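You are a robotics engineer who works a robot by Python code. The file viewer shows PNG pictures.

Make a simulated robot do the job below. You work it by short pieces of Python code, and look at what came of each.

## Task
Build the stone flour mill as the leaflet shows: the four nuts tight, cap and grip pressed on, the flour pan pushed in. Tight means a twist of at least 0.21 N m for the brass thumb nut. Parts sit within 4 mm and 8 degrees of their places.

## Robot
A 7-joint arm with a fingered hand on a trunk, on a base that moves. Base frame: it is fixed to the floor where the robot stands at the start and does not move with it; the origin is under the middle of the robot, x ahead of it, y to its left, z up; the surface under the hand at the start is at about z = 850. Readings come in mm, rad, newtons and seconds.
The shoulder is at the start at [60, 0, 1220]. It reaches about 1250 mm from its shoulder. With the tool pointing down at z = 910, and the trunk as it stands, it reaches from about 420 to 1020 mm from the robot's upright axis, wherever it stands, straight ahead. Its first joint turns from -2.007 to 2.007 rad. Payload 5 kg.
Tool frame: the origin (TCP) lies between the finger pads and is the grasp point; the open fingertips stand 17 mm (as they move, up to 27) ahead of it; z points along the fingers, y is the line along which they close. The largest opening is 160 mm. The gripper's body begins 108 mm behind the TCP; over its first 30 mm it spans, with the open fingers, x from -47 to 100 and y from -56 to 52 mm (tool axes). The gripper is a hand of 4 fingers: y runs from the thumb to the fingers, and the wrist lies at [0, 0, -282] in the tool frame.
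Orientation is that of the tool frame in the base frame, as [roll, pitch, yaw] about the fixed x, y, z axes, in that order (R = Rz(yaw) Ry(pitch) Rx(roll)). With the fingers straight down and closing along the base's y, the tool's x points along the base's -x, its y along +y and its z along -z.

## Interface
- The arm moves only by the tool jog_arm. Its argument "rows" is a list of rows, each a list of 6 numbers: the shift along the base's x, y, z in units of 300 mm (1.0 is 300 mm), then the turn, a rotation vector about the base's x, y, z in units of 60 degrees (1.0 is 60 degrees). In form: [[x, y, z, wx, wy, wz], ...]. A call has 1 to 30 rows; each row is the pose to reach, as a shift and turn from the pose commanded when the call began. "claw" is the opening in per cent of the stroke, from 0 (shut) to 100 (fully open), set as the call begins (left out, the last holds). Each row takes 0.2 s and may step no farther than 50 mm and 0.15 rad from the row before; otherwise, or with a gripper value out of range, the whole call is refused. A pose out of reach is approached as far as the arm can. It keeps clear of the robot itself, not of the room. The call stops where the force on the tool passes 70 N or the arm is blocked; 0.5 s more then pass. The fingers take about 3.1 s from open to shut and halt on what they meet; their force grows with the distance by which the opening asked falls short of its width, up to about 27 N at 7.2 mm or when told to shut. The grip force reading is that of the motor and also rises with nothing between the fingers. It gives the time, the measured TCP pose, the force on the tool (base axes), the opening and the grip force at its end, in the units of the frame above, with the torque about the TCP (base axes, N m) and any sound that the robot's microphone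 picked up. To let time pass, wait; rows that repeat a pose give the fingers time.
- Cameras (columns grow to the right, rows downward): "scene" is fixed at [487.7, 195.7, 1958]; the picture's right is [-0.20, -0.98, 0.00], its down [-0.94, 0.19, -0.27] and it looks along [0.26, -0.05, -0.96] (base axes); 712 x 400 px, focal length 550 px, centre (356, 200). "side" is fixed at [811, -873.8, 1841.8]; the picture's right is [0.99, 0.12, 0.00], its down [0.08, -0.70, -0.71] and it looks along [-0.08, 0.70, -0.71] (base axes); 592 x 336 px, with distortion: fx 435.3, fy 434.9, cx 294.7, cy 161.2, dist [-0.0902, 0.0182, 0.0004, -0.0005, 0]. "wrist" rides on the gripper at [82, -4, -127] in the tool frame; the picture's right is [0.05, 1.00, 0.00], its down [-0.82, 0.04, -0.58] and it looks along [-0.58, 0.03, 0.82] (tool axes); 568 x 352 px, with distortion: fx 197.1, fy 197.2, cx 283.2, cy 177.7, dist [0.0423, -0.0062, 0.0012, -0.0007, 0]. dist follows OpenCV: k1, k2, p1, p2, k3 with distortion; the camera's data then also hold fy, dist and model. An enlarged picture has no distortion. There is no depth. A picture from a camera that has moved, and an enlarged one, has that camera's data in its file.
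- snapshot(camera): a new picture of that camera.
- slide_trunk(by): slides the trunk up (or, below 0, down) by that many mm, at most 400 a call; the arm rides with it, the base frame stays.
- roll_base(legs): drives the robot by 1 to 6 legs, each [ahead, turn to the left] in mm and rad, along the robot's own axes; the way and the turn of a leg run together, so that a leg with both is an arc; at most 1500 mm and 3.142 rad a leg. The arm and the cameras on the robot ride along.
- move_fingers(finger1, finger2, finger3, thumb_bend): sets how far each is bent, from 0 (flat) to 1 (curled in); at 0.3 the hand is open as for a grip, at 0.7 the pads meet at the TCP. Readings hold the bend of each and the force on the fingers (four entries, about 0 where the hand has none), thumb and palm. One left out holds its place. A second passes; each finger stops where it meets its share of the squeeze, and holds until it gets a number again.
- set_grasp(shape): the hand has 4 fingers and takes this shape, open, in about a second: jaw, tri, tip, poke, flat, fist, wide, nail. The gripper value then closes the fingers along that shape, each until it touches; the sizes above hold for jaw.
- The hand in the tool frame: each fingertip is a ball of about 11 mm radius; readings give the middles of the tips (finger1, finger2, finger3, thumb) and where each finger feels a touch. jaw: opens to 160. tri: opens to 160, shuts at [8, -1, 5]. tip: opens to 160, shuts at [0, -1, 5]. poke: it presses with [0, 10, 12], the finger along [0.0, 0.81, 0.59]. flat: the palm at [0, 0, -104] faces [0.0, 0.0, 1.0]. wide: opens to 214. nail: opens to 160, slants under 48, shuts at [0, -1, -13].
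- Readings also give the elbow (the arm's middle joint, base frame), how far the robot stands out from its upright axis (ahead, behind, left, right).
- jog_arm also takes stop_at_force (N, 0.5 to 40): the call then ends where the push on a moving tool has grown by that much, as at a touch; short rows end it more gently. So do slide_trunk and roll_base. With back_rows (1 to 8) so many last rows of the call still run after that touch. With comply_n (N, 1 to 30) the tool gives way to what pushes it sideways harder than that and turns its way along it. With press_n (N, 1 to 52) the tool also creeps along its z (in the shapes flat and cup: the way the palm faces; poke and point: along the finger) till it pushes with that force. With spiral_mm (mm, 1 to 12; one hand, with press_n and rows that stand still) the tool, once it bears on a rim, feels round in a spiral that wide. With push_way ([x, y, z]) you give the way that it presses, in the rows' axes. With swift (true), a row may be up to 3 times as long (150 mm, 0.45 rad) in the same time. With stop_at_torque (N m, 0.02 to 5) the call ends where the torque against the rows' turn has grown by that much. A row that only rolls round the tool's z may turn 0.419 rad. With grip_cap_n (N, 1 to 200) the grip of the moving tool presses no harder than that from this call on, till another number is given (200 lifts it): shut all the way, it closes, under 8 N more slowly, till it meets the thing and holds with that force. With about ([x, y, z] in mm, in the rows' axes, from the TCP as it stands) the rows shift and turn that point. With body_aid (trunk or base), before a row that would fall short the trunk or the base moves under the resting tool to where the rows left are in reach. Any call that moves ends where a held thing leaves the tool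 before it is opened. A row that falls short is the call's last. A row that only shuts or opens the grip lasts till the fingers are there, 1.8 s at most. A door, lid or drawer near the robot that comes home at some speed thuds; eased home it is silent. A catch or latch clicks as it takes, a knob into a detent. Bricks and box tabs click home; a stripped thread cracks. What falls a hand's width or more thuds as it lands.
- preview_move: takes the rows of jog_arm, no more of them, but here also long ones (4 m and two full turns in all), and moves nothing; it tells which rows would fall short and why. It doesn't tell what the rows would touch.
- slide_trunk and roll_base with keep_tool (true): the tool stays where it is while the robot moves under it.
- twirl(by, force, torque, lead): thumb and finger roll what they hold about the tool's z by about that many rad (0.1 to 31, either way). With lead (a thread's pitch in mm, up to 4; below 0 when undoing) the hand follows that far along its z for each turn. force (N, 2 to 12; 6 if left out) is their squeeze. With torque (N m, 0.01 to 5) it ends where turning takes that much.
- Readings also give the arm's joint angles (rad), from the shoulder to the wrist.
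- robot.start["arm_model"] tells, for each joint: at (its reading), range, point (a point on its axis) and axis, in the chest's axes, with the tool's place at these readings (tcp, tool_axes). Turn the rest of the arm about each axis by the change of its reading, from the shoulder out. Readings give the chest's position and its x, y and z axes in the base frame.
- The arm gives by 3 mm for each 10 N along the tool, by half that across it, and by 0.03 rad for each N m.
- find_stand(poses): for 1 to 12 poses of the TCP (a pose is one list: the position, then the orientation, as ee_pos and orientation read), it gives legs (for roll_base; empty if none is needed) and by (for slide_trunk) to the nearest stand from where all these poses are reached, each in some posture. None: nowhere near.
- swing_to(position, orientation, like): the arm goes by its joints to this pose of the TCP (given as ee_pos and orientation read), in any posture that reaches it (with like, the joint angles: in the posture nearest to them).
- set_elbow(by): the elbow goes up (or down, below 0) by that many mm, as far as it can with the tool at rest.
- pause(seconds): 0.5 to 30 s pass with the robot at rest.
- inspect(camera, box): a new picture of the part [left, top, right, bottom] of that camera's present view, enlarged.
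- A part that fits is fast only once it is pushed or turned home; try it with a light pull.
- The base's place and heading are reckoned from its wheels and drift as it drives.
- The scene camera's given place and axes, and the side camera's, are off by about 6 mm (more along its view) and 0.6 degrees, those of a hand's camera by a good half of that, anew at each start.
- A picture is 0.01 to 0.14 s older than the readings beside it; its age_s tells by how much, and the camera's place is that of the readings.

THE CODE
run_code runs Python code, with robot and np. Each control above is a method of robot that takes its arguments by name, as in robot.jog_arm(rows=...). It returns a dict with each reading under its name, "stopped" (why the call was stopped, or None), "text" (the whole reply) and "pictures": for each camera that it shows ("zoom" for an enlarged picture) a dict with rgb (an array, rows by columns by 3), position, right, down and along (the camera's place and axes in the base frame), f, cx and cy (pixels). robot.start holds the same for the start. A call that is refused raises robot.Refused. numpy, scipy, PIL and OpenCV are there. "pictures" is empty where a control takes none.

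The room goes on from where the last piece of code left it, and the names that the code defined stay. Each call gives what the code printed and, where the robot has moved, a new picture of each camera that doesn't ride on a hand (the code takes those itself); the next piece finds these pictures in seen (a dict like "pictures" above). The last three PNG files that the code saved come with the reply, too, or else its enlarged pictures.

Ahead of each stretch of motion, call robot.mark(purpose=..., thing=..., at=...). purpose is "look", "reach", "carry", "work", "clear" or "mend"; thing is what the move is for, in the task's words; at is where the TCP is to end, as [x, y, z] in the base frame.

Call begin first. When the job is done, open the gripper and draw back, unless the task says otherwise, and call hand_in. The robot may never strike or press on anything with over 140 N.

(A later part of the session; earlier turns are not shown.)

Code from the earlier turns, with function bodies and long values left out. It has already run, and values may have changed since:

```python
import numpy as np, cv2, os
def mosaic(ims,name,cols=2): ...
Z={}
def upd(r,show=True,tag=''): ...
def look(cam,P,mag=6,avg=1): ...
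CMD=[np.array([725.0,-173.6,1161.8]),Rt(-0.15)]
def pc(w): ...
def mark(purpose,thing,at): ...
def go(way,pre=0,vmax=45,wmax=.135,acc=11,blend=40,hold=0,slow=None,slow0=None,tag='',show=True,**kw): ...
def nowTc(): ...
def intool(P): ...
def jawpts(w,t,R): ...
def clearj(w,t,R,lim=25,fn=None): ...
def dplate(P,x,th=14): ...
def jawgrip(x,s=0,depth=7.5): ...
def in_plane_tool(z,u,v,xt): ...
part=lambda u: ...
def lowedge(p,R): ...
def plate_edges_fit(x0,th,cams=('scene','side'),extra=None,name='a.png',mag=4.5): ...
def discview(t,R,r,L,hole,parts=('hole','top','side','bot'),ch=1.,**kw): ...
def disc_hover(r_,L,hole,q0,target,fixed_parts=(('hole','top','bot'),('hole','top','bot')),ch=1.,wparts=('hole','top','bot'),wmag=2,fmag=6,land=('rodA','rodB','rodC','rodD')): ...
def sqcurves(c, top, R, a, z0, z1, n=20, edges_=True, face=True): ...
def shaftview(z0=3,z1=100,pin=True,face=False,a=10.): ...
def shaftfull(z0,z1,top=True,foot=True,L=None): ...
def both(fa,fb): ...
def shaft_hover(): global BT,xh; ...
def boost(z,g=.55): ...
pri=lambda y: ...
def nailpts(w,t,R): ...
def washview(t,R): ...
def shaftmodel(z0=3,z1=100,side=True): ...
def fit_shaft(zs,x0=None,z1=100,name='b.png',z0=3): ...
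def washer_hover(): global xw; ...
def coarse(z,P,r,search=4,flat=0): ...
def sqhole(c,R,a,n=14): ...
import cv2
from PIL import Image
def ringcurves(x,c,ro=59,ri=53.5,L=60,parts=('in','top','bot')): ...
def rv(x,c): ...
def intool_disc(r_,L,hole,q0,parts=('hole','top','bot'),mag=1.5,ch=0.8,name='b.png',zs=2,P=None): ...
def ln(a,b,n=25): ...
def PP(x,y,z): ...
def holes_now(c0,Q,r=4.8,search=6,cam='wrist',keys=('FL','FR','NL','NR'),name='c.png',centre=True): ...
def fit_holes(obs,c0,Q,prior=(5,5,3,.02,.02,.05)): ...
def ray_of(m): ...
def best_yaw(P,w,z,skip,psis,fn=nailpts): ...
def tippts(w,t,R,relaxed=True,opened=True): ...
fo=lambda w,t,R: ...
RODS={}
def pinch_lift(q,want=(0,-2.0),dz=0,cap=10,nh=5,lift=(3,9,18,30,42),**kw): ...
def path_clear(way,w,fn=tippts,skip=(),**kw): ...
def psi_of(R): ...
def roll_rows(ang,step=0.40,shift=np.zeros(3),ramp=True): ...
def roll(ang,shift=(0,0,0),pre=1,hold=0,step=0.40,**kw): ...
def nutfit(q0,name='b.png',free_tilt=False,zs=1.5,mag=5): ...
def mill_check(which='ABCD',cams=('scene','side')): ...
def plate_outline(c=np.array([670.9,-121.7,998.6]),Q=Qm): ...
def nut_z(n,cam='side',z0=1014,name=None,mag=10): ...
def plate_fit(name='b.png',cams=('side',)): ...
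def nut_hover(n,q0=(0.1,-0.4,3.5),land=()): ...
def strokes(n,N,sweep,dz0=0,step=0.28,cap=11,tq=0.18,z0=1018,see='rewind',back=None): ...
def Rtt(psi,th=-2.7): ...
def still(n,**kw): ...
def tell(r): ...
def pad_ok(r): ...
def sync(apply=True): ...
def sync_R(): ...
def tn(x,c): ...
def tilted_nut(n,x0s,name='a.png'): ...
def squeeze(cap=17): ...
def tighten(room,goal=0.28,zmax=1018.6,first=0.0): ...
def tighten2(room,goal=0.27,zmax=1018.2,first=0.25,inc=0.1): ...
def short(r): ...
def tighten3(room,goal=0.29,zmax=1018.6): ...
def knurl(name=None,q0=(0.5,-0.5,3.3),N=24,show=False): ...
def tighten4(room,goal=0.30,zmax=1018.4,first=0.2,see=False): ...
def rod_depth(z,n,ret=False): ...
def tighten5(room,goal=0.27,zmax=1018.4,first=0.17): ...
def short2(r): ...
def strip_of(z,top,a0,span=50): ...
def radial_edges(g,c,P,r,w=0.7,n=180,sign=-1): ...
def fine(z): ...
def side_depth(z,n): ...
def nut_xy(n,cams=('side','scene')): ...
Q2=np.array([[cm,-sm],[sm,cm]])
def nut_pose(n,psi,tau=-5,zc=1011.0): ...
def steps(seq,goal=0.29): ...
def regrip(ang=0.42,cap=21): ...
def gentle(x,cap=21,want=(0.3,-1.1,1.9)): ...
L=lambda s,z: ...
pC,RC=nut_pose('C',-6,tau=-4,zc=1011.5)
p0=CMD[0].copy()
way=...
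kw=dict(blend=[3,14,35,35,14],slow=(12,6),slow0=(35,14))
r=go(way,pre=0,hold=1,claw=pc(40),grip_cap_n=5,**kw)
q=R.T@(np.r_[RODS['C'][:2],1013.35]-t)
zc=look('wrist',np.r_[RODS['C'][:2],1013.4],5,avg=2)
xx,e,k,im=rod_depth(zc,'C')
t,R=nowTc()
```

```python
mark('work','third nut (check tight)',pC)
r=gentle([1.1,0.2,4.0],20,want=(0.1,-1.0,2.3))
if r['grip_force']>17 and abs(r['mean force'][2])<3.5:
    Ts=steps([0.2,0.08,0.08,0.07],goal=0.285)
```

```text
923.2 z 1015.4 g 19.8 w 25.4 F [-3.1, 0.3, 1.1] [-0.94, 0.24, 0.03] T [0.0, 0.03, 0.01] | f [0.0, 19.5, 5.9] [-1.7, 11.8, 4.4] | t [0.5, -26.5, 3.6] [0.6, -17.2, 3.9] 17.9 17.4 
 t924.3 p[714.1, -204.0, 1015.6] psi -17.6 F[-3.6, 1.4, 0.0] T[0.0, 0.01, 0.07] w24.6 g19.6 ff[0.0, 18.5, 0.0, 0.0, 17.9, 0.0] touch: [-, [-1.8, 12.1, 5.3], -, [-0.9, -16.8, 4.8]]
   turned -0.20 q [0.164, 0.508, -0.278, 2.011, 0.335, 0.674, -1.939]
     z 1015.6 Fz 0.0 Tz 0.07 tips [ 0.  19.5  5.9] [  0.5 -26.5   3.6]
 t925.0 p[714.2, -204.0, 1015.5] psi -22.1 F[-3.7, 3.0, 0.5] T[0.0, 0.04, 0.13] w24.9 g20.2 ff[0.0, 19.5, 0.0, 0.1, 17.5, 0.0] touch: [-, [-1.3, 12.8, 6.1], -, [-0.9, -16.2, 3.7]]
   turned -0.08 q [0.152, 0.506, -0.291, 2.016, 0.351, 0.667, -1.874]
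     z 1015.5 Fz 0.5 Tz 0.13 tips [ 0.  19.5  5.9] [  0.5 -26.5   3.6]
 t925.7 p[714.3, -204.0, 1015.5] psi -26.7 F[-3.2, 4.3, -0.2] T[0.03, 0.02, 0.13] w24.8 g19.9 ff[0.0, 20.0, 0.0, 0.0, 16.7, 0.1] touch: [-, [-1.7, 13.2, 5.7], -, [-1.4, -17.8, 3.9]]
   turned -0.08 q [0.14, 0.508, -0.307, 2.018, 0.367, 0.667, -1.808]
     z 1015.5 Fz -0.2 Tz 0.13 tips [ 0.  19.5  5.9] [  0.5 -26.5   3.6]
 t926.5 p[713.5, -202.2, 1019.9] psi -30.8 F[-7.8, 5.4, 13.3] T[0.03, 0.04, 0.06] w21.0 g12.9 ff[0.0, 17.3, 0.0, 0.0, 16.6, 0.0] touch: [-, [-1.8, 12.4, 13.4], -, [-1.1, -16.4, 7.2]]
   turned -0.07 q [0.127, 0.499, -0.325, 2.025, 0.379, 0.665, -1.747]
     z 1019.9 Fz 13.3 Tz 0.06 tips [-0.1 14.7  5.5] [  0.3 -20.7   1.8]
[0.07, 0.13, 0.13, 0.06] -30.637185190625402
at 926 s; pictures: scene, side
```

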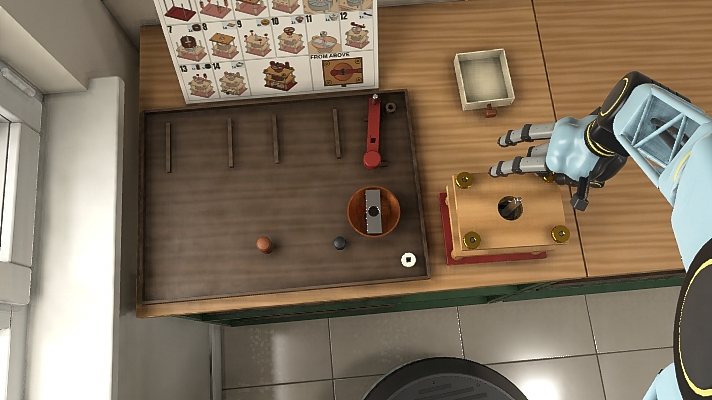

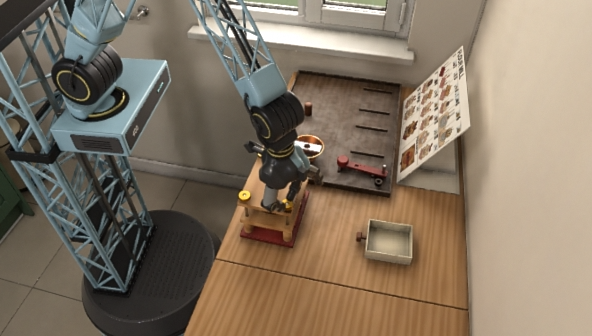

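```python
mark('mend','third nut (grip anew)',pC)
r=go((CMD[0]+[0.9,-0.7,0.0],None),hold=2,claw=pc(35),grip_cap_n=5,show=False); tell(r)
r,a=roll(0.45,pre=0,step=0.2,hold=1); tell(r)
zc2=look('wrist',np.r_[RODS['C'][:2],1013.4],5,avg=2); xx,e,k,im=rod_depth(zc2,'C'); t,R=nowTc(); q=R.T@(xx[:3]-t); print(np.round(q,2),np.round(xx[3:],2),e,k)
x=nutfit([0.1,-1,2.3],zs=0.7)
ims=[]
for z in (zc,zc2):
    xx,e,k,im=rod_depth(z,'C'); S=strip_of(z,xx[:3],np.radians(174),50); S=np.clip(S/np.percentile(S,99)*255,0,255).astype(np.uint8)
    ims.append(cv2.cvtColor(cv2.resize(S,(1000,120)),cv2.COLOR_GRAY2RGB))
Image.fromarray(np.vstack(ims)).save('a.png')
```

```text
927.6 z 1015.9 g 0.0 w 37.4 F [-0.6, -0.3, 0.6] [-2.92, 1.97, 5.58] T [-0.01, 0.02, -0.03] | f [0.7, 26.8, 5.5] None | t [-0.2, -31.0, 3.6] None 0.0 0.1 
 t928.7 p[715.4, -205.1, 1015.2] psi -5.0 F[-0.3, 0.1, 0.9] T[0.02, -0.04, -0.02] w35.7 g0.0 ff[0.0, 0.0, 0.1, 0.0, 0.0, 0.0] 
   turned 0.45 q [0.204, 0.508, -0.232, 1.998, 0.295, 0.688, -2.122]
928.7 z 1015.2 g 0.0 w 35.7 F [-0.3, 0.1, 0.9] None T [0.02, -0.04, -0.02] | f [-0.1, 28.5, 7.4] None | t [0.0, -31.0, 3.8] None 0.0 0.0 
[-0.25 -1.03  1.91] [ 2.27 14.34  5.18  3.01] 0.24917488091376258 227
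nut in tool [-0.52 -1.05  2.25] [-0. -0.] e 0.64 145 world [ 715.64 -205.79 1013.17]
at 929 s; pictures: scene, side, b.png, a.png
```

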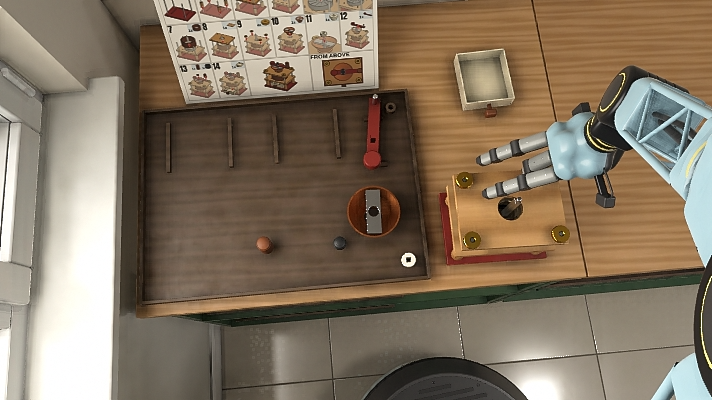

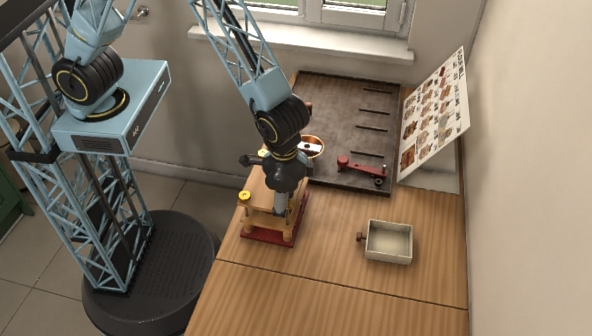

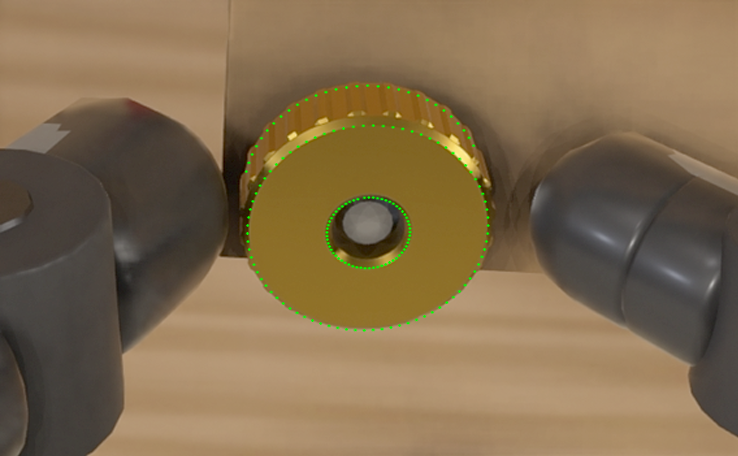

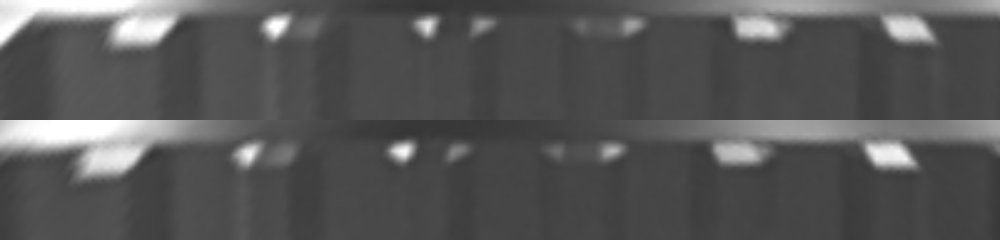

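```python
mark('work','third nut (tighten)',pC)
r=gentle([-0.35,-1.05,2.15],20,want=(0.0,-1.0,2.1))
if r['grip_force']>17 and abs(r['mean force'][2])<3.5:
    Ts=steps([0.17,0.1,0.09],goal=0.285)
```

```text
932.2 z 1015.6 g 19.8 w 24.6 F [-0.8, -1.0, 0.5] [-0.44, -0.96, 0.06] T [-0.07, -0.01, -0.1] | f [0.4, 20.8, 6.6] [1.3, 13.2, 4.9] | t [1.0, -24.7, 4.4] [-0.7, -16.0, 3.4] 17.1 17.9 
 t933.4 p[716.7, -204.3, 1015.7] psi -14.9 F[1.2, -0.9, -0.5] T[-0.01, 0.01, 0.13] w24.3 g20.6 ff[0.0, 17.2, 0.0, 0.0, 17.7, 0.0] touch: [-, [0.1, 13.0, 5.0], -, [-0.2, -15.6, 3.1]]
   turned -0.17 q [0.175, 0.508, -0.267, 2.005, 0.326, 0.677, -1.981]
     z 1015.7 Fz -0.5 Tz 0.13 tips [ 0.4 20.8  6.6] [ -0.1 -25.3   4.4]
 t934.0 p[716.0, -205.2, 1016.0] psi -20.4 F[0.8, -2.5, -0.2] T[-0.04, 0.0, 0.14] w24.3 g20.2 ff[0.1, 17.0, 0.1, 0.0, 19.4, 0.0] touch: [-, [-0.1, 13.0, 4.6], -, [0.1, -15.5, 4.4]]
   turned -0.10 q [0.159, 0.506, -0.286, 2.012, 0.342, 0.67, -1.901]
     z 1016.0 Fz -0.2 Tz 0.14 tips [ 0.  19.2  5.5] [ -0.1 -25.3   4.4]
 t934.8 p[715.6, -205.2, 1015.8] psi -25.2 F[-1.1, 1.3, -0.4] T[-0.02, -0.01, 0.2] w24.3 g19.7 ff[0.1, 18.9, 0.0, 0.1, 19.1, 0.0] touch: [-, [-0.7, 13.5, 4.8], -, [1.2, -16.0, 4.2]]
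   turned -0.09 q [0.141, 0.506, -0.305, 2.018, 0.358, 0.663, -1.826]
     z 1015.8 Fz -0.4 Tz 0.2 tips [ 0.3 20.8  6.1] [ -0.1 -25.3   4.4]
[0.13, 0.14, 0.2] -25.480565034447995
at 935 s; pictures: scene, side
```

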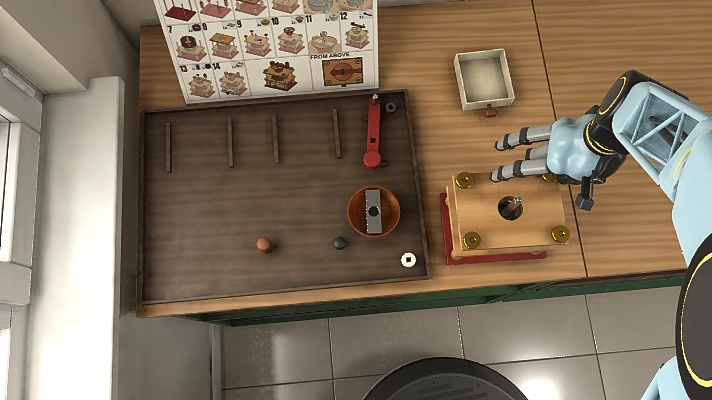

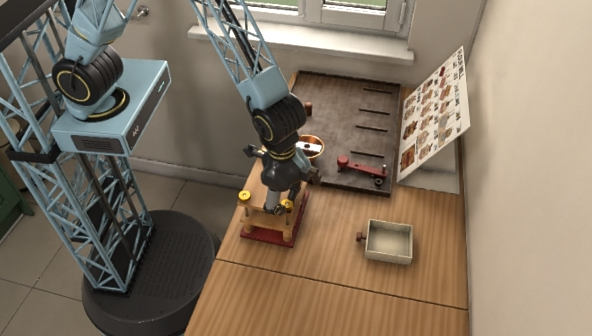

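```python
def regrip2(ang,cap=21,shift=(0,0,0)):
    r,a=roll(ang,shift=shift,pre=3,step=0.2,claw=pc(33),grip_cap_n=5)
    r=still(3,claw=0,grip_cap_n=5)
    r=still(1,claw=0,grip_cap_n=11)
    r=still(2,claw=0,grip_cap_n=cap); tell(r); return r
r=regrip2(0.39)
if r['grip_force']>17 and abs(r['mean force'][2])<3.5:
    Ts=steps([0.22,0.1,0.08],goal=0.31)
```

```text
t937.3 p[716.2, -203.5, 1016.2] psi -3.4 F[0.2, 0.0, 0.3] T[-0.04, 0.03, -0.01] w32.9 g0.1 ff[0.0, 0.1, 0.0, 0.0, 0.4, 0.0] touch: [-, -, -, [-0.1, -17.3, 5.2]]
   turned 0.39 q [0.208, 0.508, -0.223, 1.998, 0.279, 0.686, -2.136]
940.3 z 1015.9 g 21.0 w 25.6 F [1.1, -1.4, -0.6] [-0.21, -0.58, -0.22] T [0.03, 0.01, 0.03] | f [0.0, 21.3, 5.6] [-0.9, 12.7, 5.1] | t [0.1, -26.0, 4.2] [0.0, -17.1, 4.1] 18.4 18.9 
 t941.6 p[716.9, -204.7, 1014.5] psi -16.1 F[0.1, -0.2, -0.3] T[-0.07, 0.05, 0.08] w25.0 g21.4 ff[0.0, 17.8, 0.0, 0.1, 18.3, 0.0] touch: [-, [0.4, 12.4, 4.7], -, [-1.3, -16.5, 3.6]]
   turned -0.22 q [0.171, 0.508, -0.267, 2.007, 0.321, 0.674, -1.953]
     z 1014.5 Fz -0.3 Tz 0.08 tips [-0.2 20.2  5.9] [  0.1 -26.    4.2]
 t942.5 p[716.7, -204.6, 1014.6] psi -21.7 F[-0.8, -0.9, -0.2] T[-0.06, 0.02, 0.14] w25.0 g21.2 ff[0.1, 18.0, 0.0, 0.1, 19.8, 0.0] touch: [-, [0.6, 12.5, 5.3], -, [-0.3, -16.2, 4.1]]
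   turned -0.10 q [0.159, 0.508, -0.284, 2.011, 0.342, 0.668, -1.874]
     z 1014.6 Fz -0.2 Tz 0.14 tips [-0.2 20.2  5.9] [  0.2 -24.6   4.4]
 t943.1 p[717.1, -204.9, 1014.7] psi -25.9 F[-0.7, -1.6, 0.8] T[-0.04, -0.02, 0.27] w25.0 g21.2 ff[0.0, 19.7, 0.0, 0.0, 20.3, 0.0] touch: [-, [-0.7, 12.9, 5.1], -, [1.3, -15.6, 4.0]]
   turned -0.08 q [0.143, 0.508, -0.302, 2.014, 0.354, 0.663, -1.812]
     z 1014.7 Fz 0.8 Tz 0.27 tips [ 0.  20.3  5.7] [  0.3 -26.    3.8]
[0.08, 0.14, 0.27] -26.053522829578814
at 943 s; pictures: scene, side
```

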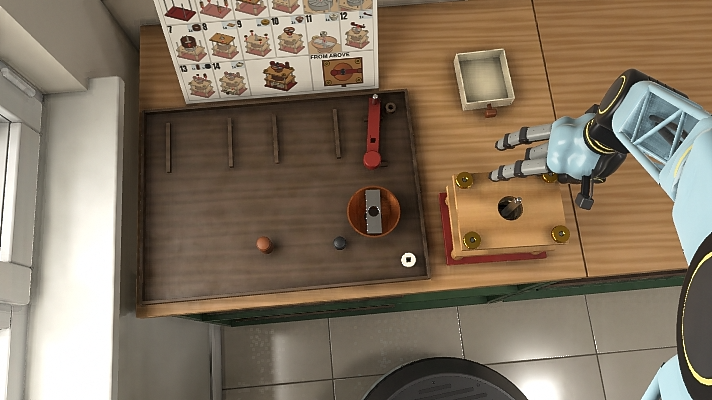

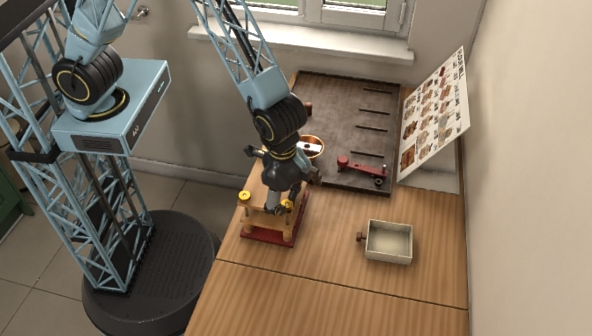

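```python
r=robot.pause(seconds=0.5); upd(r,False); tell(r)
zs=look('side',np.r_[RODS['C'][:2],1013.4],10,avg=3)
try: print('side depth',side_depth(zs,'C'))
except Exception as e: print(e)
zc3=look('wrist',np.r_[RODS['C'][:2],1013.4],5,avg=3)
ims=[]
for z in (zc,zc2,zc3):
    z['n']='C'; xx,e,k,im=rod_depth(z,'C'); o=fine(z); R=z['T'][1]; ux=R[:2,0]
    print(z['pose'],'psi %.1f'%psi_of(R),'depth %.3f'%xx[3],'%.3f %.3f'%tuple(2.1+((o['rod'][1:]-o[m][1:])@ux)/(82/131) for m in('hole','rim')))
    S=strip_of(z,xx[:3],np.radians(165),50); S=np.clip(S/np.percentile(S,99)*255,0,255).astype(np.uint8)
    ims.append(cv2.cvtColor(cv2.resize(S,(1000,120)),cv2.COLOR_GRAY2RGB))
Image.fromarray(np.vstack(ims)).save('a.png'); mosaic([zs['rgb'],Z['side766']['rgb']],'b.png')
```

```text
943.6 z 1014.7 g 20.6 w 25.0 F [0.6, -0.5, -0.2] [0.15, -0.36, -0.26] T [-0.02, -0.02, 0.24] | f [0.0, 20.3, 5.7] [-1.1, 13.0, 4.7] | t [-0.4, -25.3, 4.2] [0.8, -16.6, 3.5] 19.8 20.1 
side depth ([2.03, 2.011], 3.02)
t918.9 psi -6.6 depth 2.277 2.227 1.912
t928.7 psi -5.2 depth 2.265 2.196 1.867
t943.6 psi -25.8 depth 2.203 2.109 1.829
at 944 s; pictures: scene, side, a.png, b.png
```

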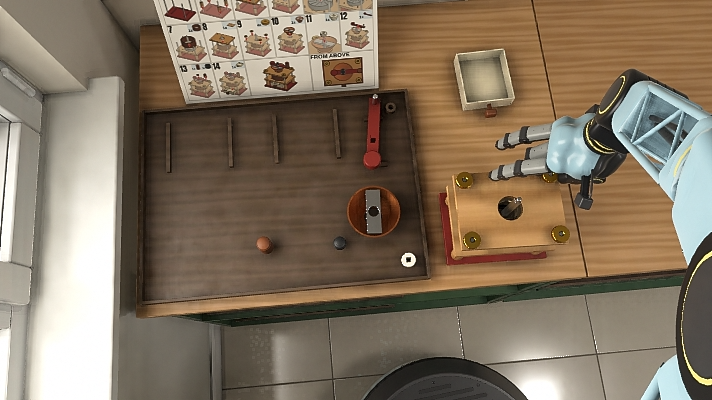

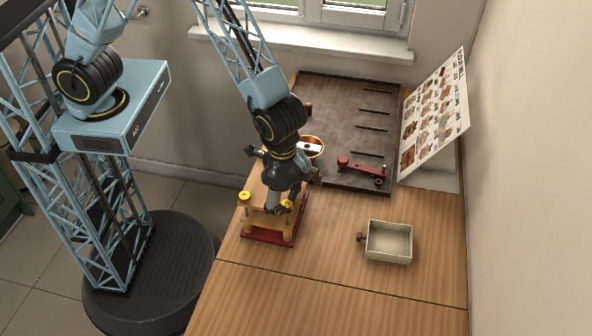

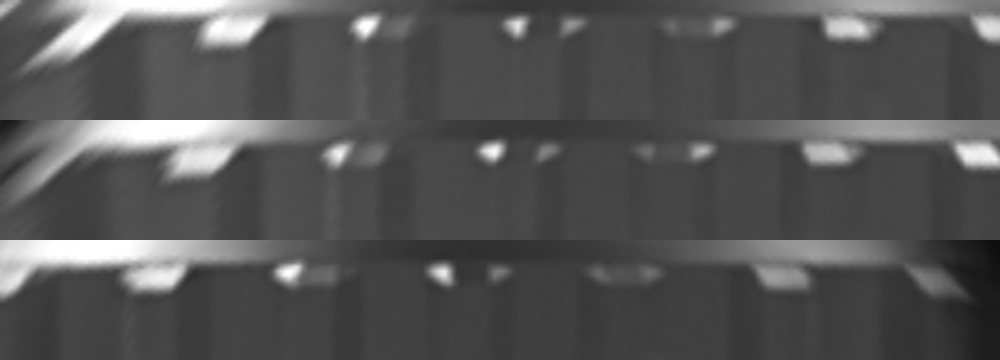

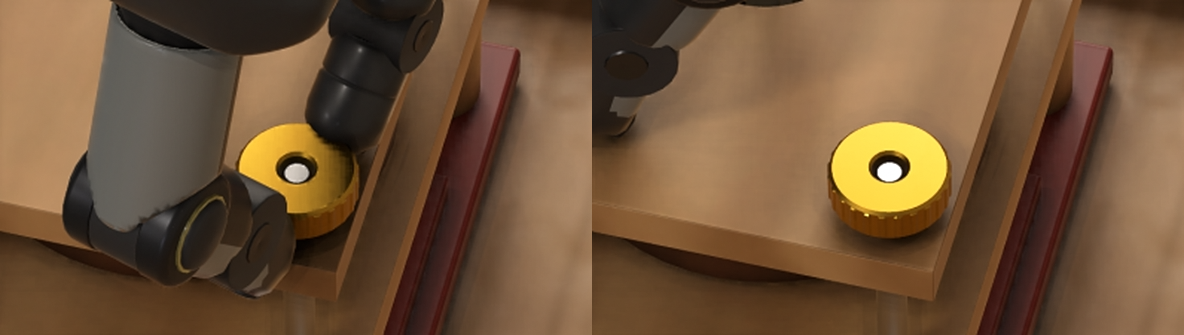

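```python
REF={n:look('side',np.r_[RODS[n][:2],1010],10,avg=3) for n in 'ABD'}
for n in 'ABD':
    try: print(n,side_depth(look('side',np.r_[RODS[n][:2],1013.4],10,avg=3),n))
    except Exception as e: print(n,e)
pD,RD=nut_pose('D',7,tau=-4,zc=1011.4)
p0=CMD[0].copy()
way=[(p0+[0,0,1],Rtt(-19,-4)),(p0+[0,0,45],Rtt(-17,-4)),(np.r_[p0[:2],1104],Rtt(-12,-4)),(np.r_[pD[:2],1104],Rtt(4,-4)),(pD+[0,0,45],RD),(pD+[0,0,0.6],RD)]
kw=dict(blend=[3,14,35,35,14],slow=(12,6),slow0=(35,14))
path_clear(way,42,fn=tippts,skip=('rodC','rodD'),**kw)
mark('reach','fourth nut (near right), second round',pD)
r=go(way,pre=1,hold=1,claw=pc(40),grip_cap_n=5,**kw); tell(r)
def nut_in_tool(n,zp=0.7):
    z=look('wrist',np.r_[RODS[n][:2],1013.4],5,avg=2); z['n']=n; xx,e,k,im=rod_depth(z,n); t,R=nowTc(); q=R.T@(xx[:3]-t)
    # range from the sizes of rim, hole and rod end
    cam=np.array([82,-4,-127.]); s=np.mean([14.27/xx[4],14.27/xx[4],5.17/xx[5]]); q2=cam+(q-cam)*s
    print('by pose',np.round(q,2),'by size',np.round(q2,2),np.round(xx[3:],2),'e %.2f'%e,k); return z,q,q2
zd,q,q2=nut_in_tool('D'); x=nutfit((q+q2)/2,zs=0.7)
```

```text
A ([2.286, 2.469], 3.0)
B ([1.886, 2.083], 2.09)
D ([2.071, 2.107], 3.02)
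14 {'rodB': (24.2, 2, [716.0, -205.0, 1016.0]), 'mill': (1.0, 1, [716.0, -205.0, 1015.0]), 'shaft': (23.8, 12, [716.0, -205.0, 1016.0]), 'nutB': (15.9, 2, [716.0, -205.0, 1016.0]), 'nutC': (3.6, 0, [716.0, -205.0, 1015.0]), 'nutD': (4.4, 0, [607.0, -191.0, 1016.0]), 'nutA': (16.9, 3, [607.0, -191.0, 1016.0]), 'rodA': (25.3, 3, [607.0, -191.0, 1016.0])}
 t948.3 p[606.4, -191.6, 1017.1] psi 6.4 F[0.5, 0.9, -0.2] T[-0.03, -0.01, 0.02] w40.8 g0.1 ff[0.1, 0.0, 0.0, 0.0, 0.1, 0.0] err[-0.2 -0.8  0.7] [ 0.22 -0.03 -0.61] 
948.3 z 1017.1 g 0.1 w 40.8 F [0.5, 0.9, -0.2] None T [-0.03, -0.01, 0.02] | f [-0.8, 31.7, 5.9] None | t [0.9, -33.0, 4.1] None 0.0 0.1 
by pose [-0.73  0.07  5.14] by size [-0.03  0.03  4.03] [ 2.36 14.42  5.19  3.03] e 0.23 215
nut in tool [-0.11 -0.17  4.14] [-0. -0.] e 0.58 132 world [ 606.35 -192.93 1014.48]
at 948 s; pictures: scene, side, b.png
```

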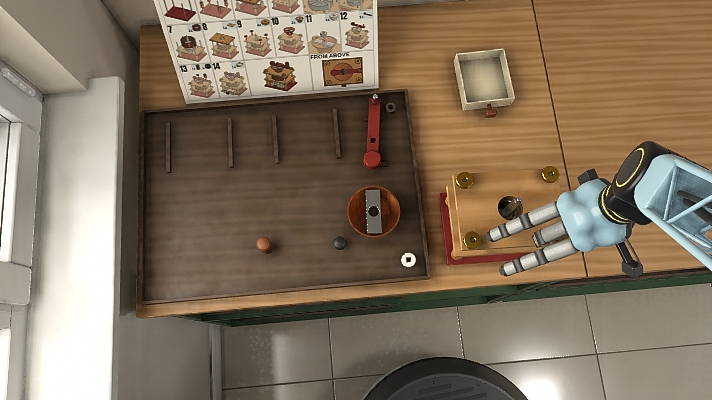

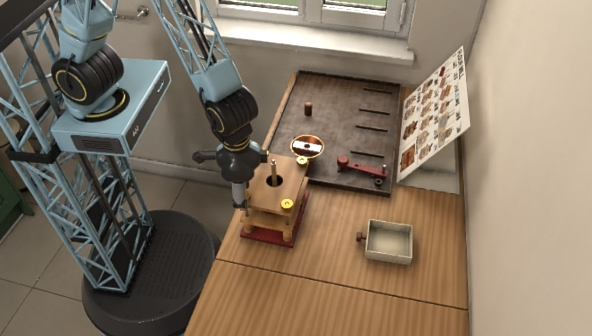

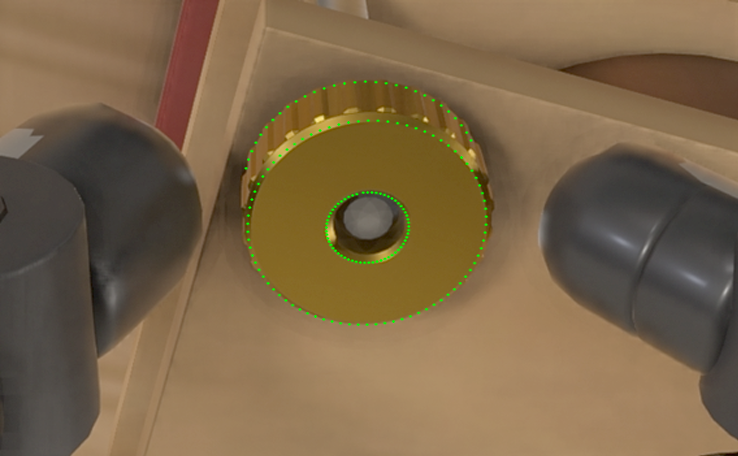

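```python
mark('work','fourth nut (second round)',pD)
STR=[]
def kstrip(n,a0,tag):
    z=look('wrist',np.r_[RODS[n][:2],1013.4],6,avg=2); z['n']=n; xx,e,k,im=rod_depth(z,n)
    S=strip_of(z,xx[:3],np.radians(a0),45); S=np.clip(S/np.percentile(S,99)*255,0,255).astype(np.uint8)
    im=cv2.cvtColor(cv2.resize(S,(900,90)),cv2.COLOR_GRAY2RGB); cv2.putText(im,tag,(5,80),0,0.6,(255,255,0),2); STR.append(im)
def steps_k(n,a0,seq,goal=0.30):
    Ts=[]
    for s in seq:
        r,a=roll(-s,pre=0,step=0.05,stop_at_torque=0.38); Ts.append(r['ft_torque'][2])
        print('     z',r['ee_pos'][2],'Fz',r['wrist_force'][2],'Tz',Ts[-1],'tips',np.round(r['fingertips'][1],1),np.round(r['fingertips'][3],1))
        try: kstrip(n,a0,'psi %.1f T %.2f'%(psi_of(CMD[1]),Ts[-1]))
        except Exception as e: print(e)
        if r['stopped']: sync(); break
        if Ts[-1]>=goal or r['ee_pos'][2]>1018.2 or r['grip_force']<12 or np.hypot(*r['wrist_force'][:2])>7: break
    Image.fromarray(np.vstack(STR)).save('a.png'); print(Ts); return Ts
r=gentle([-0.1,-0.1,4.1],19,want=(0.0,-1.0,2.45))
kstrip('D',178,'start')
if r['grip_force']>16 and abs(r['mean force'][2])<3.5:
    Ts=steps_k('D',178,[0.16,0.09,0.08])
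```

```text
951.5 z 1014.9 g 19.2 w 25.1 F [0.1, -1.3, -0.6] [-0.04, -0.78, 0.06] T [-0.01, 0.01, -0.08] | f [0.0, 19.7, 5.8] [1.7, 12.9, 4.4] | t [0.6, -26.2, 4.5] [-0.6, -15.2, 4.0] 16.8 17.9 
 t952.8 p[605.3, -189.3, 1014.8] psi -2.2 F[-1.1, 0.4, 0.1] T[0.0, 0.0, 0.15] w25.2 g19.2 ff[0.0, 17.2, 0.0, 0.1, 17.7, 0.1] touch: [-, [0.7, 13.5, 5.3], -, [0.2, -16.8, 3.8]]
   turned -0.16 q [0.225, 0.368, -0.253, 2.258, 0.29, 0.572, -2.244]
     z 1014.8 Fz 0.1 Tz 0.15 tips [-0.9 21.4  5.3] [  0.2 -25.1   2.8]
 t953.5 p[606.1, -190.3, 1015.0] psi -7.4 F[-0.7, -1.2, 0.5] T[0.01, 0.01, 0.19] w25.3 g18.9 ff[0.1, 18.2, 0.0, 0.0, 18.7, 0.0] touch: [-, [-1.2, 13.4, 5.3], -, [1.2, -15.7, 3.9]]
   turned -0.09 q [0.211, 0.368, -0.269, 2.262, 0.307, 0.565, -2.169]
     z 1015.0 Fz 0.5 Tz 0.19 tips [-0.9 21.4  5.3] [  0.2 -25.1   2.8]
 t954.2 p[605.7, -190.2, 1015.0] psi -11.9 F[-0.8, -1.2, 0.3] T[-0.05, -0.01, 0.27] w25.3 g19.5 ff[0.1, 18.5, 0.0, 0.0, 20.2, 0.0] touch: [-, [-1.1, 12.9, 4.4], -, [1.1, -16.3, 4.0]]
   turned -0.08 q [0.202, 0.367, -0.281, 2.267, 0.326, 0.56, -2.112]
     z 1015.0 Fz 0.3 Tz 0.27 tips [-0.9 21.4  5.3] [ -0.4 -25.6   4.1]
[0.15, 0.19, 0.27]
at 954 s; pictures: scene, side, a.png
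```

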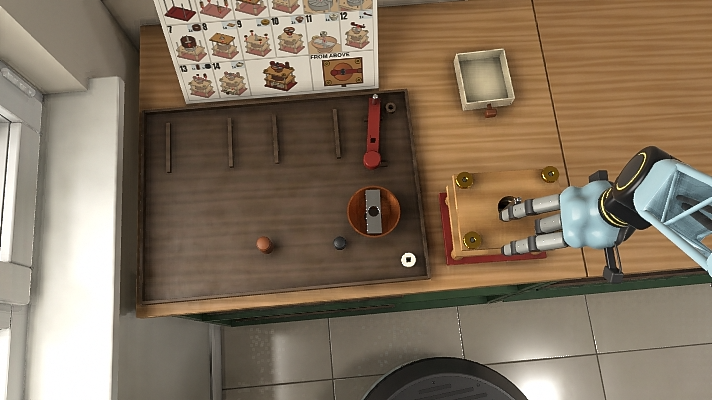

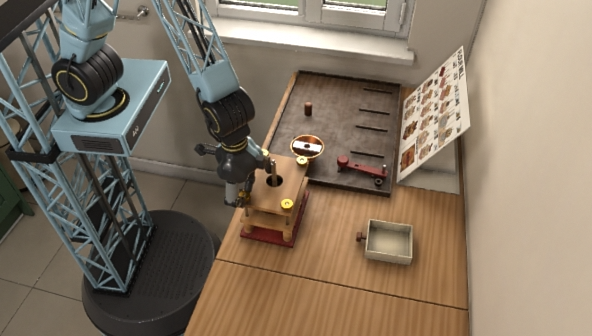

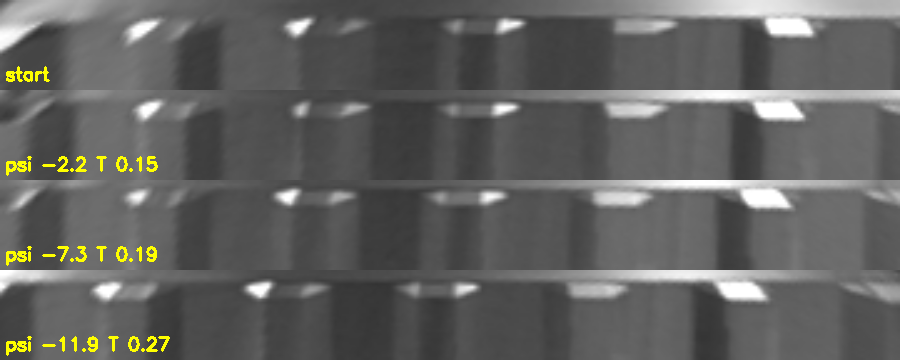

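```python
r=robot.pause(seconds=0.5); upd(r,False); tell(r)
REF['C']=look('side',np.r_[RODS['C'][:2],1010],10,avg=3)
pC,RC=nut_pose('C',-2.5,tau=-4,zc=1011.4)
p0=CMD[0].copy()
way=[(p0+[0,0,1],Rtt(-4,-4)),(p0+[0,0,45],Rtt(-2,-4)),(np.r_[p0[:2],1104],None),(np.r_[pC[:2],1104],Rtt(-8,-4)),(pC+[0,0,45],Rtt(-6,-4)),(pC+[0.3,0.3,0.3],RC)]
kw=dict(blend=[3,14,35,35,14],slow=(12,6),slow0=(35,14))
path_clear(way,42,fn=fo,skip=('rodC','rodD'),**kw)
mark('reach','third nut (far right), second round',pC)
r=go(way,pre=0,hold=1,claw=pc(40),grip_cap_n=5,**kw); tell(r)
zd,q,q2=nut_in_tool('C'); x=nutfit((q+q2)/2,zs=0.7,name=None)
zD=look('side',np.r_[RODS['D'][:2],1010],10,avg=3)
mosaic([cv2.resize(z['rgb'][80:280,190:400],None,fx=3,fy=3,interpolation=cv2.INTER_CUBIC) for z in (REF['D'],zD)],'b.png',cols=1)
```

```text
954.7 z 1015.0 g 18.6 w 25.3 F [-0.6, 0.0, -0.2] [0.03, -0.55, 0.62] T [-0.01, 0.03, 0.25] | f [-0.9, 21.4, 5.3] [-0.9, 13.2, 5.0] | t [-0.7, -26.9, 3.5] [1.0, -16.1, 3.7] 19.0 19.3 
14 {'mill': (0.8, 1, [607.0, -190.0, 1015.0]), 'shaft': (3.1, 2, [716.0, -205.0, 1016.0]), 'nutD': (3.4, 0, [607.0, -190.0, 1015.0]), 'nutA': (22.1, 2, [607.0, -190.0, 1015.0]), 'nutC': (4.1, 0, [716.0, -205.0, 1016.0]), 'nutB': (20.5, 3, [716.0, -205.0, 1016.0]), 'rodB': (29.9, 3, [716.0, -205.0, 1016.0])}
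 t957.9 p[716.2, -203.9, 1016.3] psi -2.9 F[-0.7, 0.7, -0.2] T[0.02, -0.01, 0.01] w40.7 g0.0 ff[0.0, 0.1, 0.0, 0.0, 0.0, 0.0] err[-0.   1.4  0.2] [ 0.15 -0.18 -0.46] 
957.9 z 1016.3 g 0.0 w 40.7 F [-0.7, 0.7, -0.2] None T [0.02, -0.01, 0.01] | f [-0.1, 29.3, 6.0] None | t [-0.6, -33.2, 5.0] None 0.1 0.0 
by pose [-0.41 -0.71  2.79] by size [ 0.17 -0.73  1.89] [ 2.27 14.39  5.19  3.03] e 0.24 222
nut in tool [-0.48 -0.76  2.76] [-0. -0.] e 0.57 128 world [ 715.53 -204.69 1013.53]
at 958 s; pictures: scene, side, b.png
```

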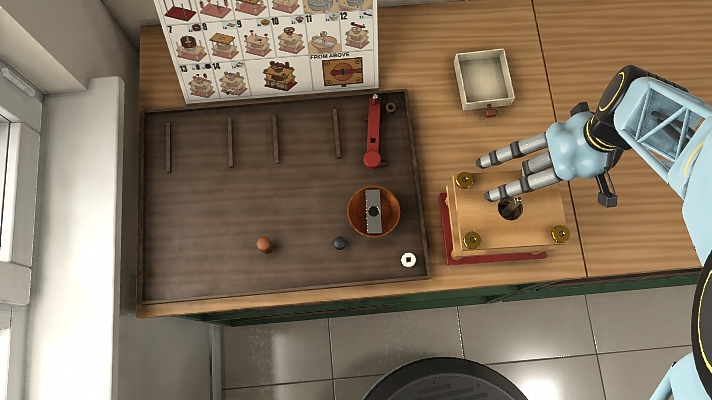

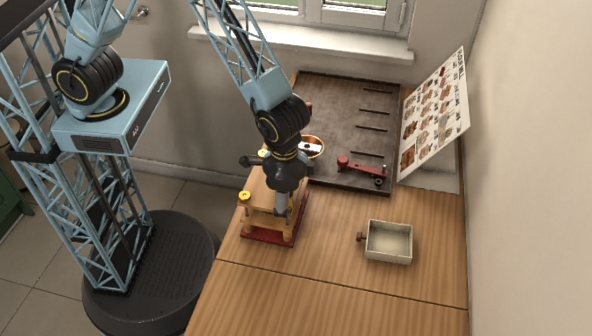

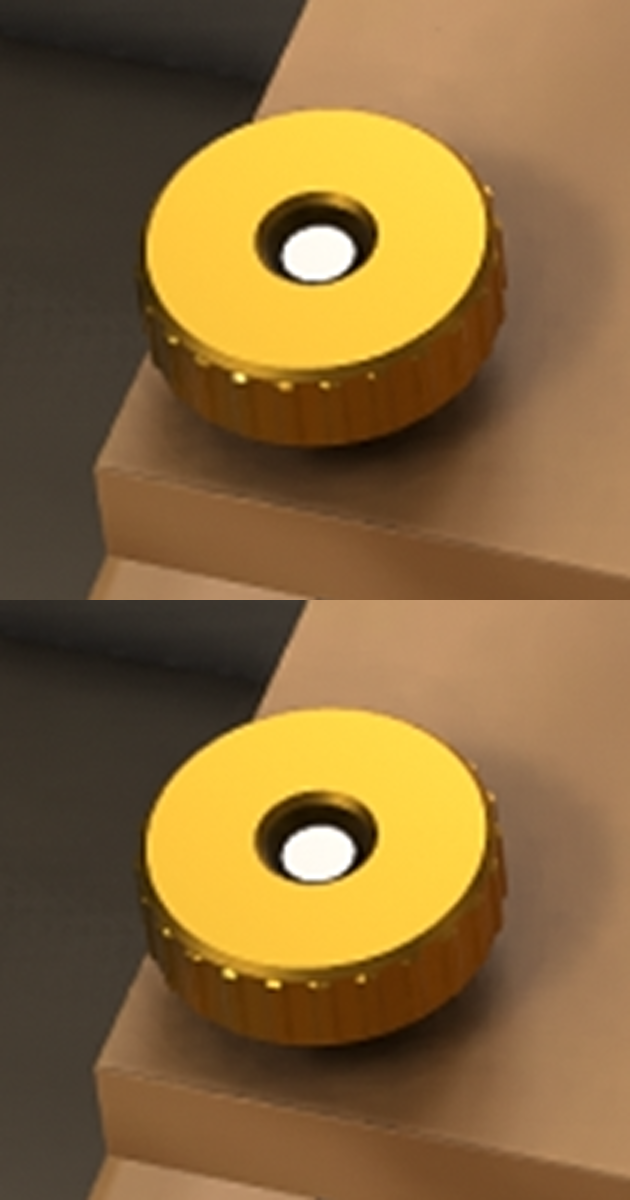

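```python
mark('work','third nut (second round)',pC)
STR.clear()
r=gentle([-0.3,-0.75,2.55],20,want=(0.0,-1.0,2.25))
kstrip('C',165,'start')
if r['grip_force']>16 and abs(r['mean force'][2])<3.5:
    Ts=steps_k('C',165,[0.18,0.09,0.08,0.07],goal=0.31)
```

```text
961.9 z 1016.4 g 19.8 w 23.7 F [-0.8, -1.3, -0.2] [-0.45, -0.43, 0.15] T [0.02, -0.02, 0.06] | f [0.4, 20.8, 6.3] [-0.8, 14.1, 5.8] | t [0.0, -25.9, 4.1] [-0.3, -16.8, 4.9] 18.0 19.1 
 t963.0 p[715.9, -204.6, 1016.3] psi -13.0 F[-0.3, -1.0, 0.0] T[-0.02, 0.0, 0.03] w23.5 g19.8 ff[0.0, 17.6, 0.0, 0.0, 17.9, 0.1] touch: [-, [1.0, 13.3, 5.8], -, [-1.1, -15.2, 5.2]]
   turned -0.18 q [0.169, 0.51, -0.272, 2.004, 0.326, 0.681, -2.012]
     z 1016.3 Fz 0.0 Tz 0.03 tips [ 0.4 20.8  6.3] [  0.  -25.9   4.1]
 t963.8 p[715.7, -204.6, 1016.2] psi -18.3 F[1.3, -0.5, 0.0] T[0.01, 0.01, 0.08] w22.7 g20.1 ff[0.0, 17.9, 0.1, 0.0, 18.4, 0.1] touch: [-, [0.4, 13.5, 5.9], -, [0.5, -15.5, 3.4]]
   turned -0.09 q [0.155, 0.508, -0.29, 2.009, 0.344, 0.674, -1.936]
     z 1016.2 Fz 0.0 Tz 0.08 tips [ 0.4 20.8  6.3] [  0.3 -25.1   3.9]
 t964.4 p[715.9, -204.8, 1016.6] psi -22.4 F[0.4, -0.3, 0.7] T[-0.01, -0.05, 0.18] w22.6 g19.5 ff[0.0, 18.6, 0.0, 0.1, 18.1, 0.0] touch: [-, [-0.4, 13.3, 5.7], -, [0.3, -16.8, 3.6]]
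   turned -0.08 q [0.126, 0.51, -0.326, 2.012, 0.374, 0.675, -1.888]
     z 1016.6 Fz 0.7 Tz 0.18 tips [ 0.4 20.8  6.3] [  0.3 -25.1   3.9]
 t964.9 p[716.2, -204.9, 1016.7] psi -26.3 F[-0.3, -1.3, 0.0] T[-0.03, -0.02, 0.26] w22.5 g19.8 ff[0.1, 19.1, 0.1, 0.0, 19.8, 0.1] touch: [-, [-0.9, 14.2, 5.8], -, [1.2, -15.5, 4.6]]
   turned -0.07 q [0.115, 0.511, -0.34, 2.016, 0.386, 0.672, -1.833]
     z 1016.7 Fz 0.0 Tz 0.26 tips [-0.4 20.9  7.2] [  0.3 -25.1   3.9]
[0.03, 0.08, 0.18, 0.26]
at 965 s; pictures: scene, side, a.png
```

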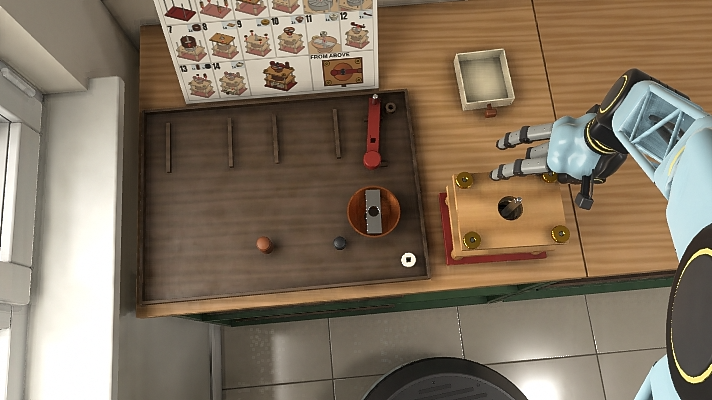

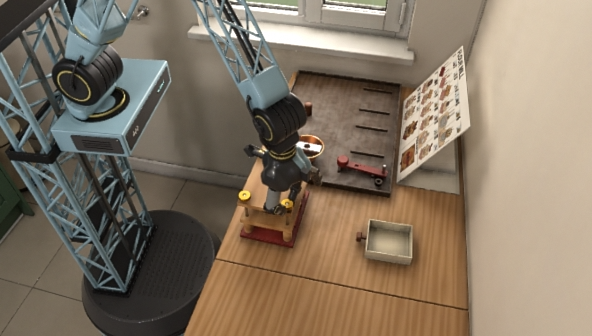

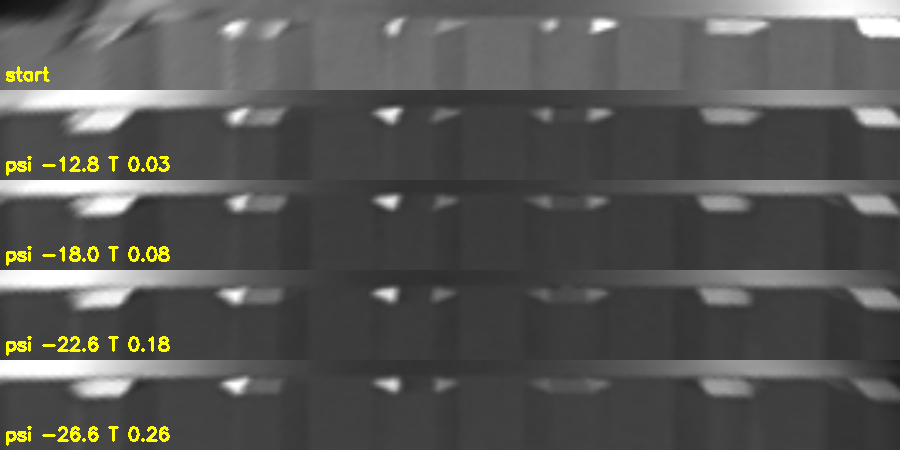

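```python
Ts=steps_k('C',165,[0.04],goal=0.31)
r=robot.pause(seconds=0.5); upd(r,False); tell(r)
```

```text
t965.4 p[715.7, -204.9, 1016.5] psi -28.6 F[0.8, -1.3, 1.0] T[-0.01, -0.01, 0.34] w22.7 g20.5 ff[0.0, 20.4, 0.0, 0.1, 20.9, 0.0] touch: [-, [-1.5, 14.2, 6.2], -, [1.1, -15.4, 3.4]]
   turned -0.04 q [0.108, 0.51, -0.347, 2.019, 0.394, 0.667, -1.801]
     z 1016.5 Fz 1.0 Tz 0.34 tips [-0.4 20.9  7.2] [  0.3 -25.1   3.9]
[0.34]
965.9 z 1016.5 g 20.2 w 22.7 F [0.6, -1.8, 1.0] [1.79, -1.03, 0.47] T [-0.03, 0.0, 0.29] | f [-0.4, 20.9, 7.2] [-0.8, 14.4, 5.2] | t [0.3, -25.1, 3.9] [0.6, -16.0, 4.1] 20.3 20.6
at 966 s; pictures: scene, side, a.png
```

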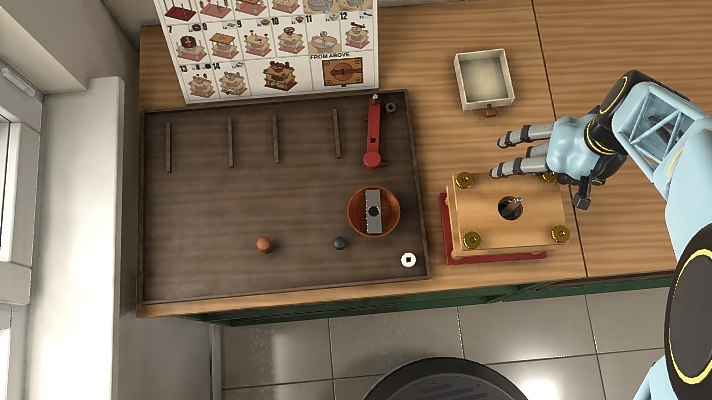

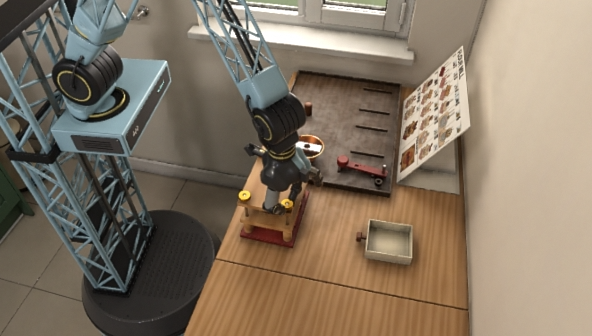

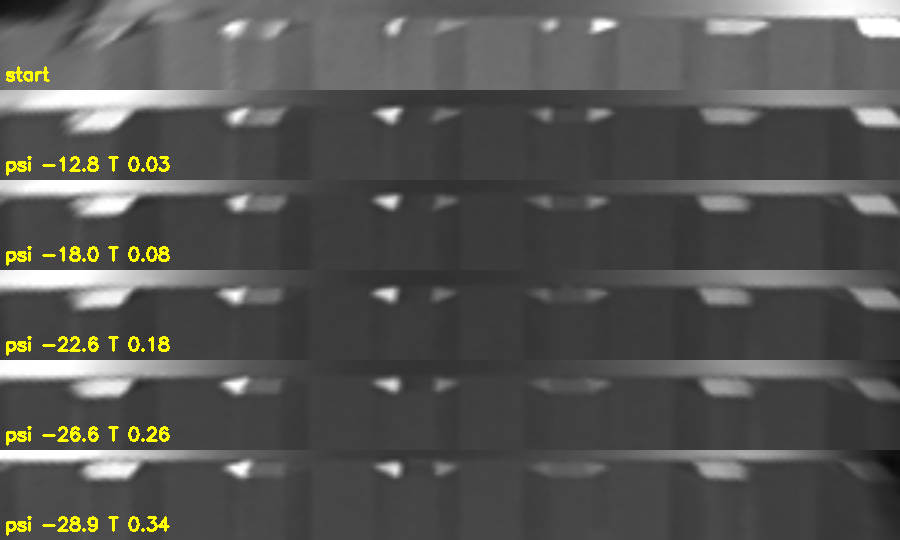

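```python
pB,RB=nut_pose('B',-168,tau=-4,zc=1011.4)
p0=CMD[0].copy()
way=[(p0+[0,0,1],Rtt(-20,-4)),(p0+[0,0,38],Rtt(-21,-4)),((p0+pB)/2+[45,0,48],Rtt(-95,-4)),(pB+[0,0,40],Rtt(-165,-4)),(pB+[0,0,0.4],RB)]
kw=dict(blend=[3,14,60,14],slow=(12,6),slow0=(20,14),wmax=0.145,vmax=47)
path_clear(way,42,fn=tippts,skip=('rodC','rodB'),**kw)
```

```text
26 {'mill': (1.8, 1, [717.0, -205.0, 1016.0]), 'nutB': (4.4, 0, [736.0, -53.0, 1016.0]), 'nutC': (3.6, 0, [717.0, -205.0, 1016.0]), 'shaft': (25.3, 12, [717.0, -205.0, 1017.0])}
at 966 s; pictures: none, as the robot has not moved
```

```python
mark('reach','second nut (far left), second round',pB)
r=go(way,pre=1,hold=1,claw=pc(40),grip_cap_n=5,**kw); tell(r)
zd,q,q2=nut_in_tool('B'); x=nutfit((q+q2)/2,zs=0.7,name='b.png')
```

```text
t972.9 p[736.4, -52.5, 1017.2] psi -168.2 F[-1.0, -0.7, 0.0] T[0.05, -0.02, 0.01] w41.1 g0.1 ff[0.0, 0.0, 0.0, 0.0, 0.0, 0.0] err[-0.   0.2  1. ] [-0.25  0.12 -0.25] 
972.9 z 1017.2 g 0.1 w 41.1 F [-1.0, -0.7, 0.0] None T [0.05, -0.02, 0.01] | f [0.7, 31.6, 6.0] None | t [0.0, -33.2, 3.7] None 0.0 0.0 
by pose [ 0.25 -0.91  3.51] by size [ 0.49 -0.92  3.13] [ 2.35 14.33  5.17  3.03] e 0.24 226
nut in tool [-0.08 -0.8   3.95] [ 0. -0.] e 0.49 136 world [ 736.8   -52.76 1013.07]
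at 973 s; pictures: scene, side, b.png
```

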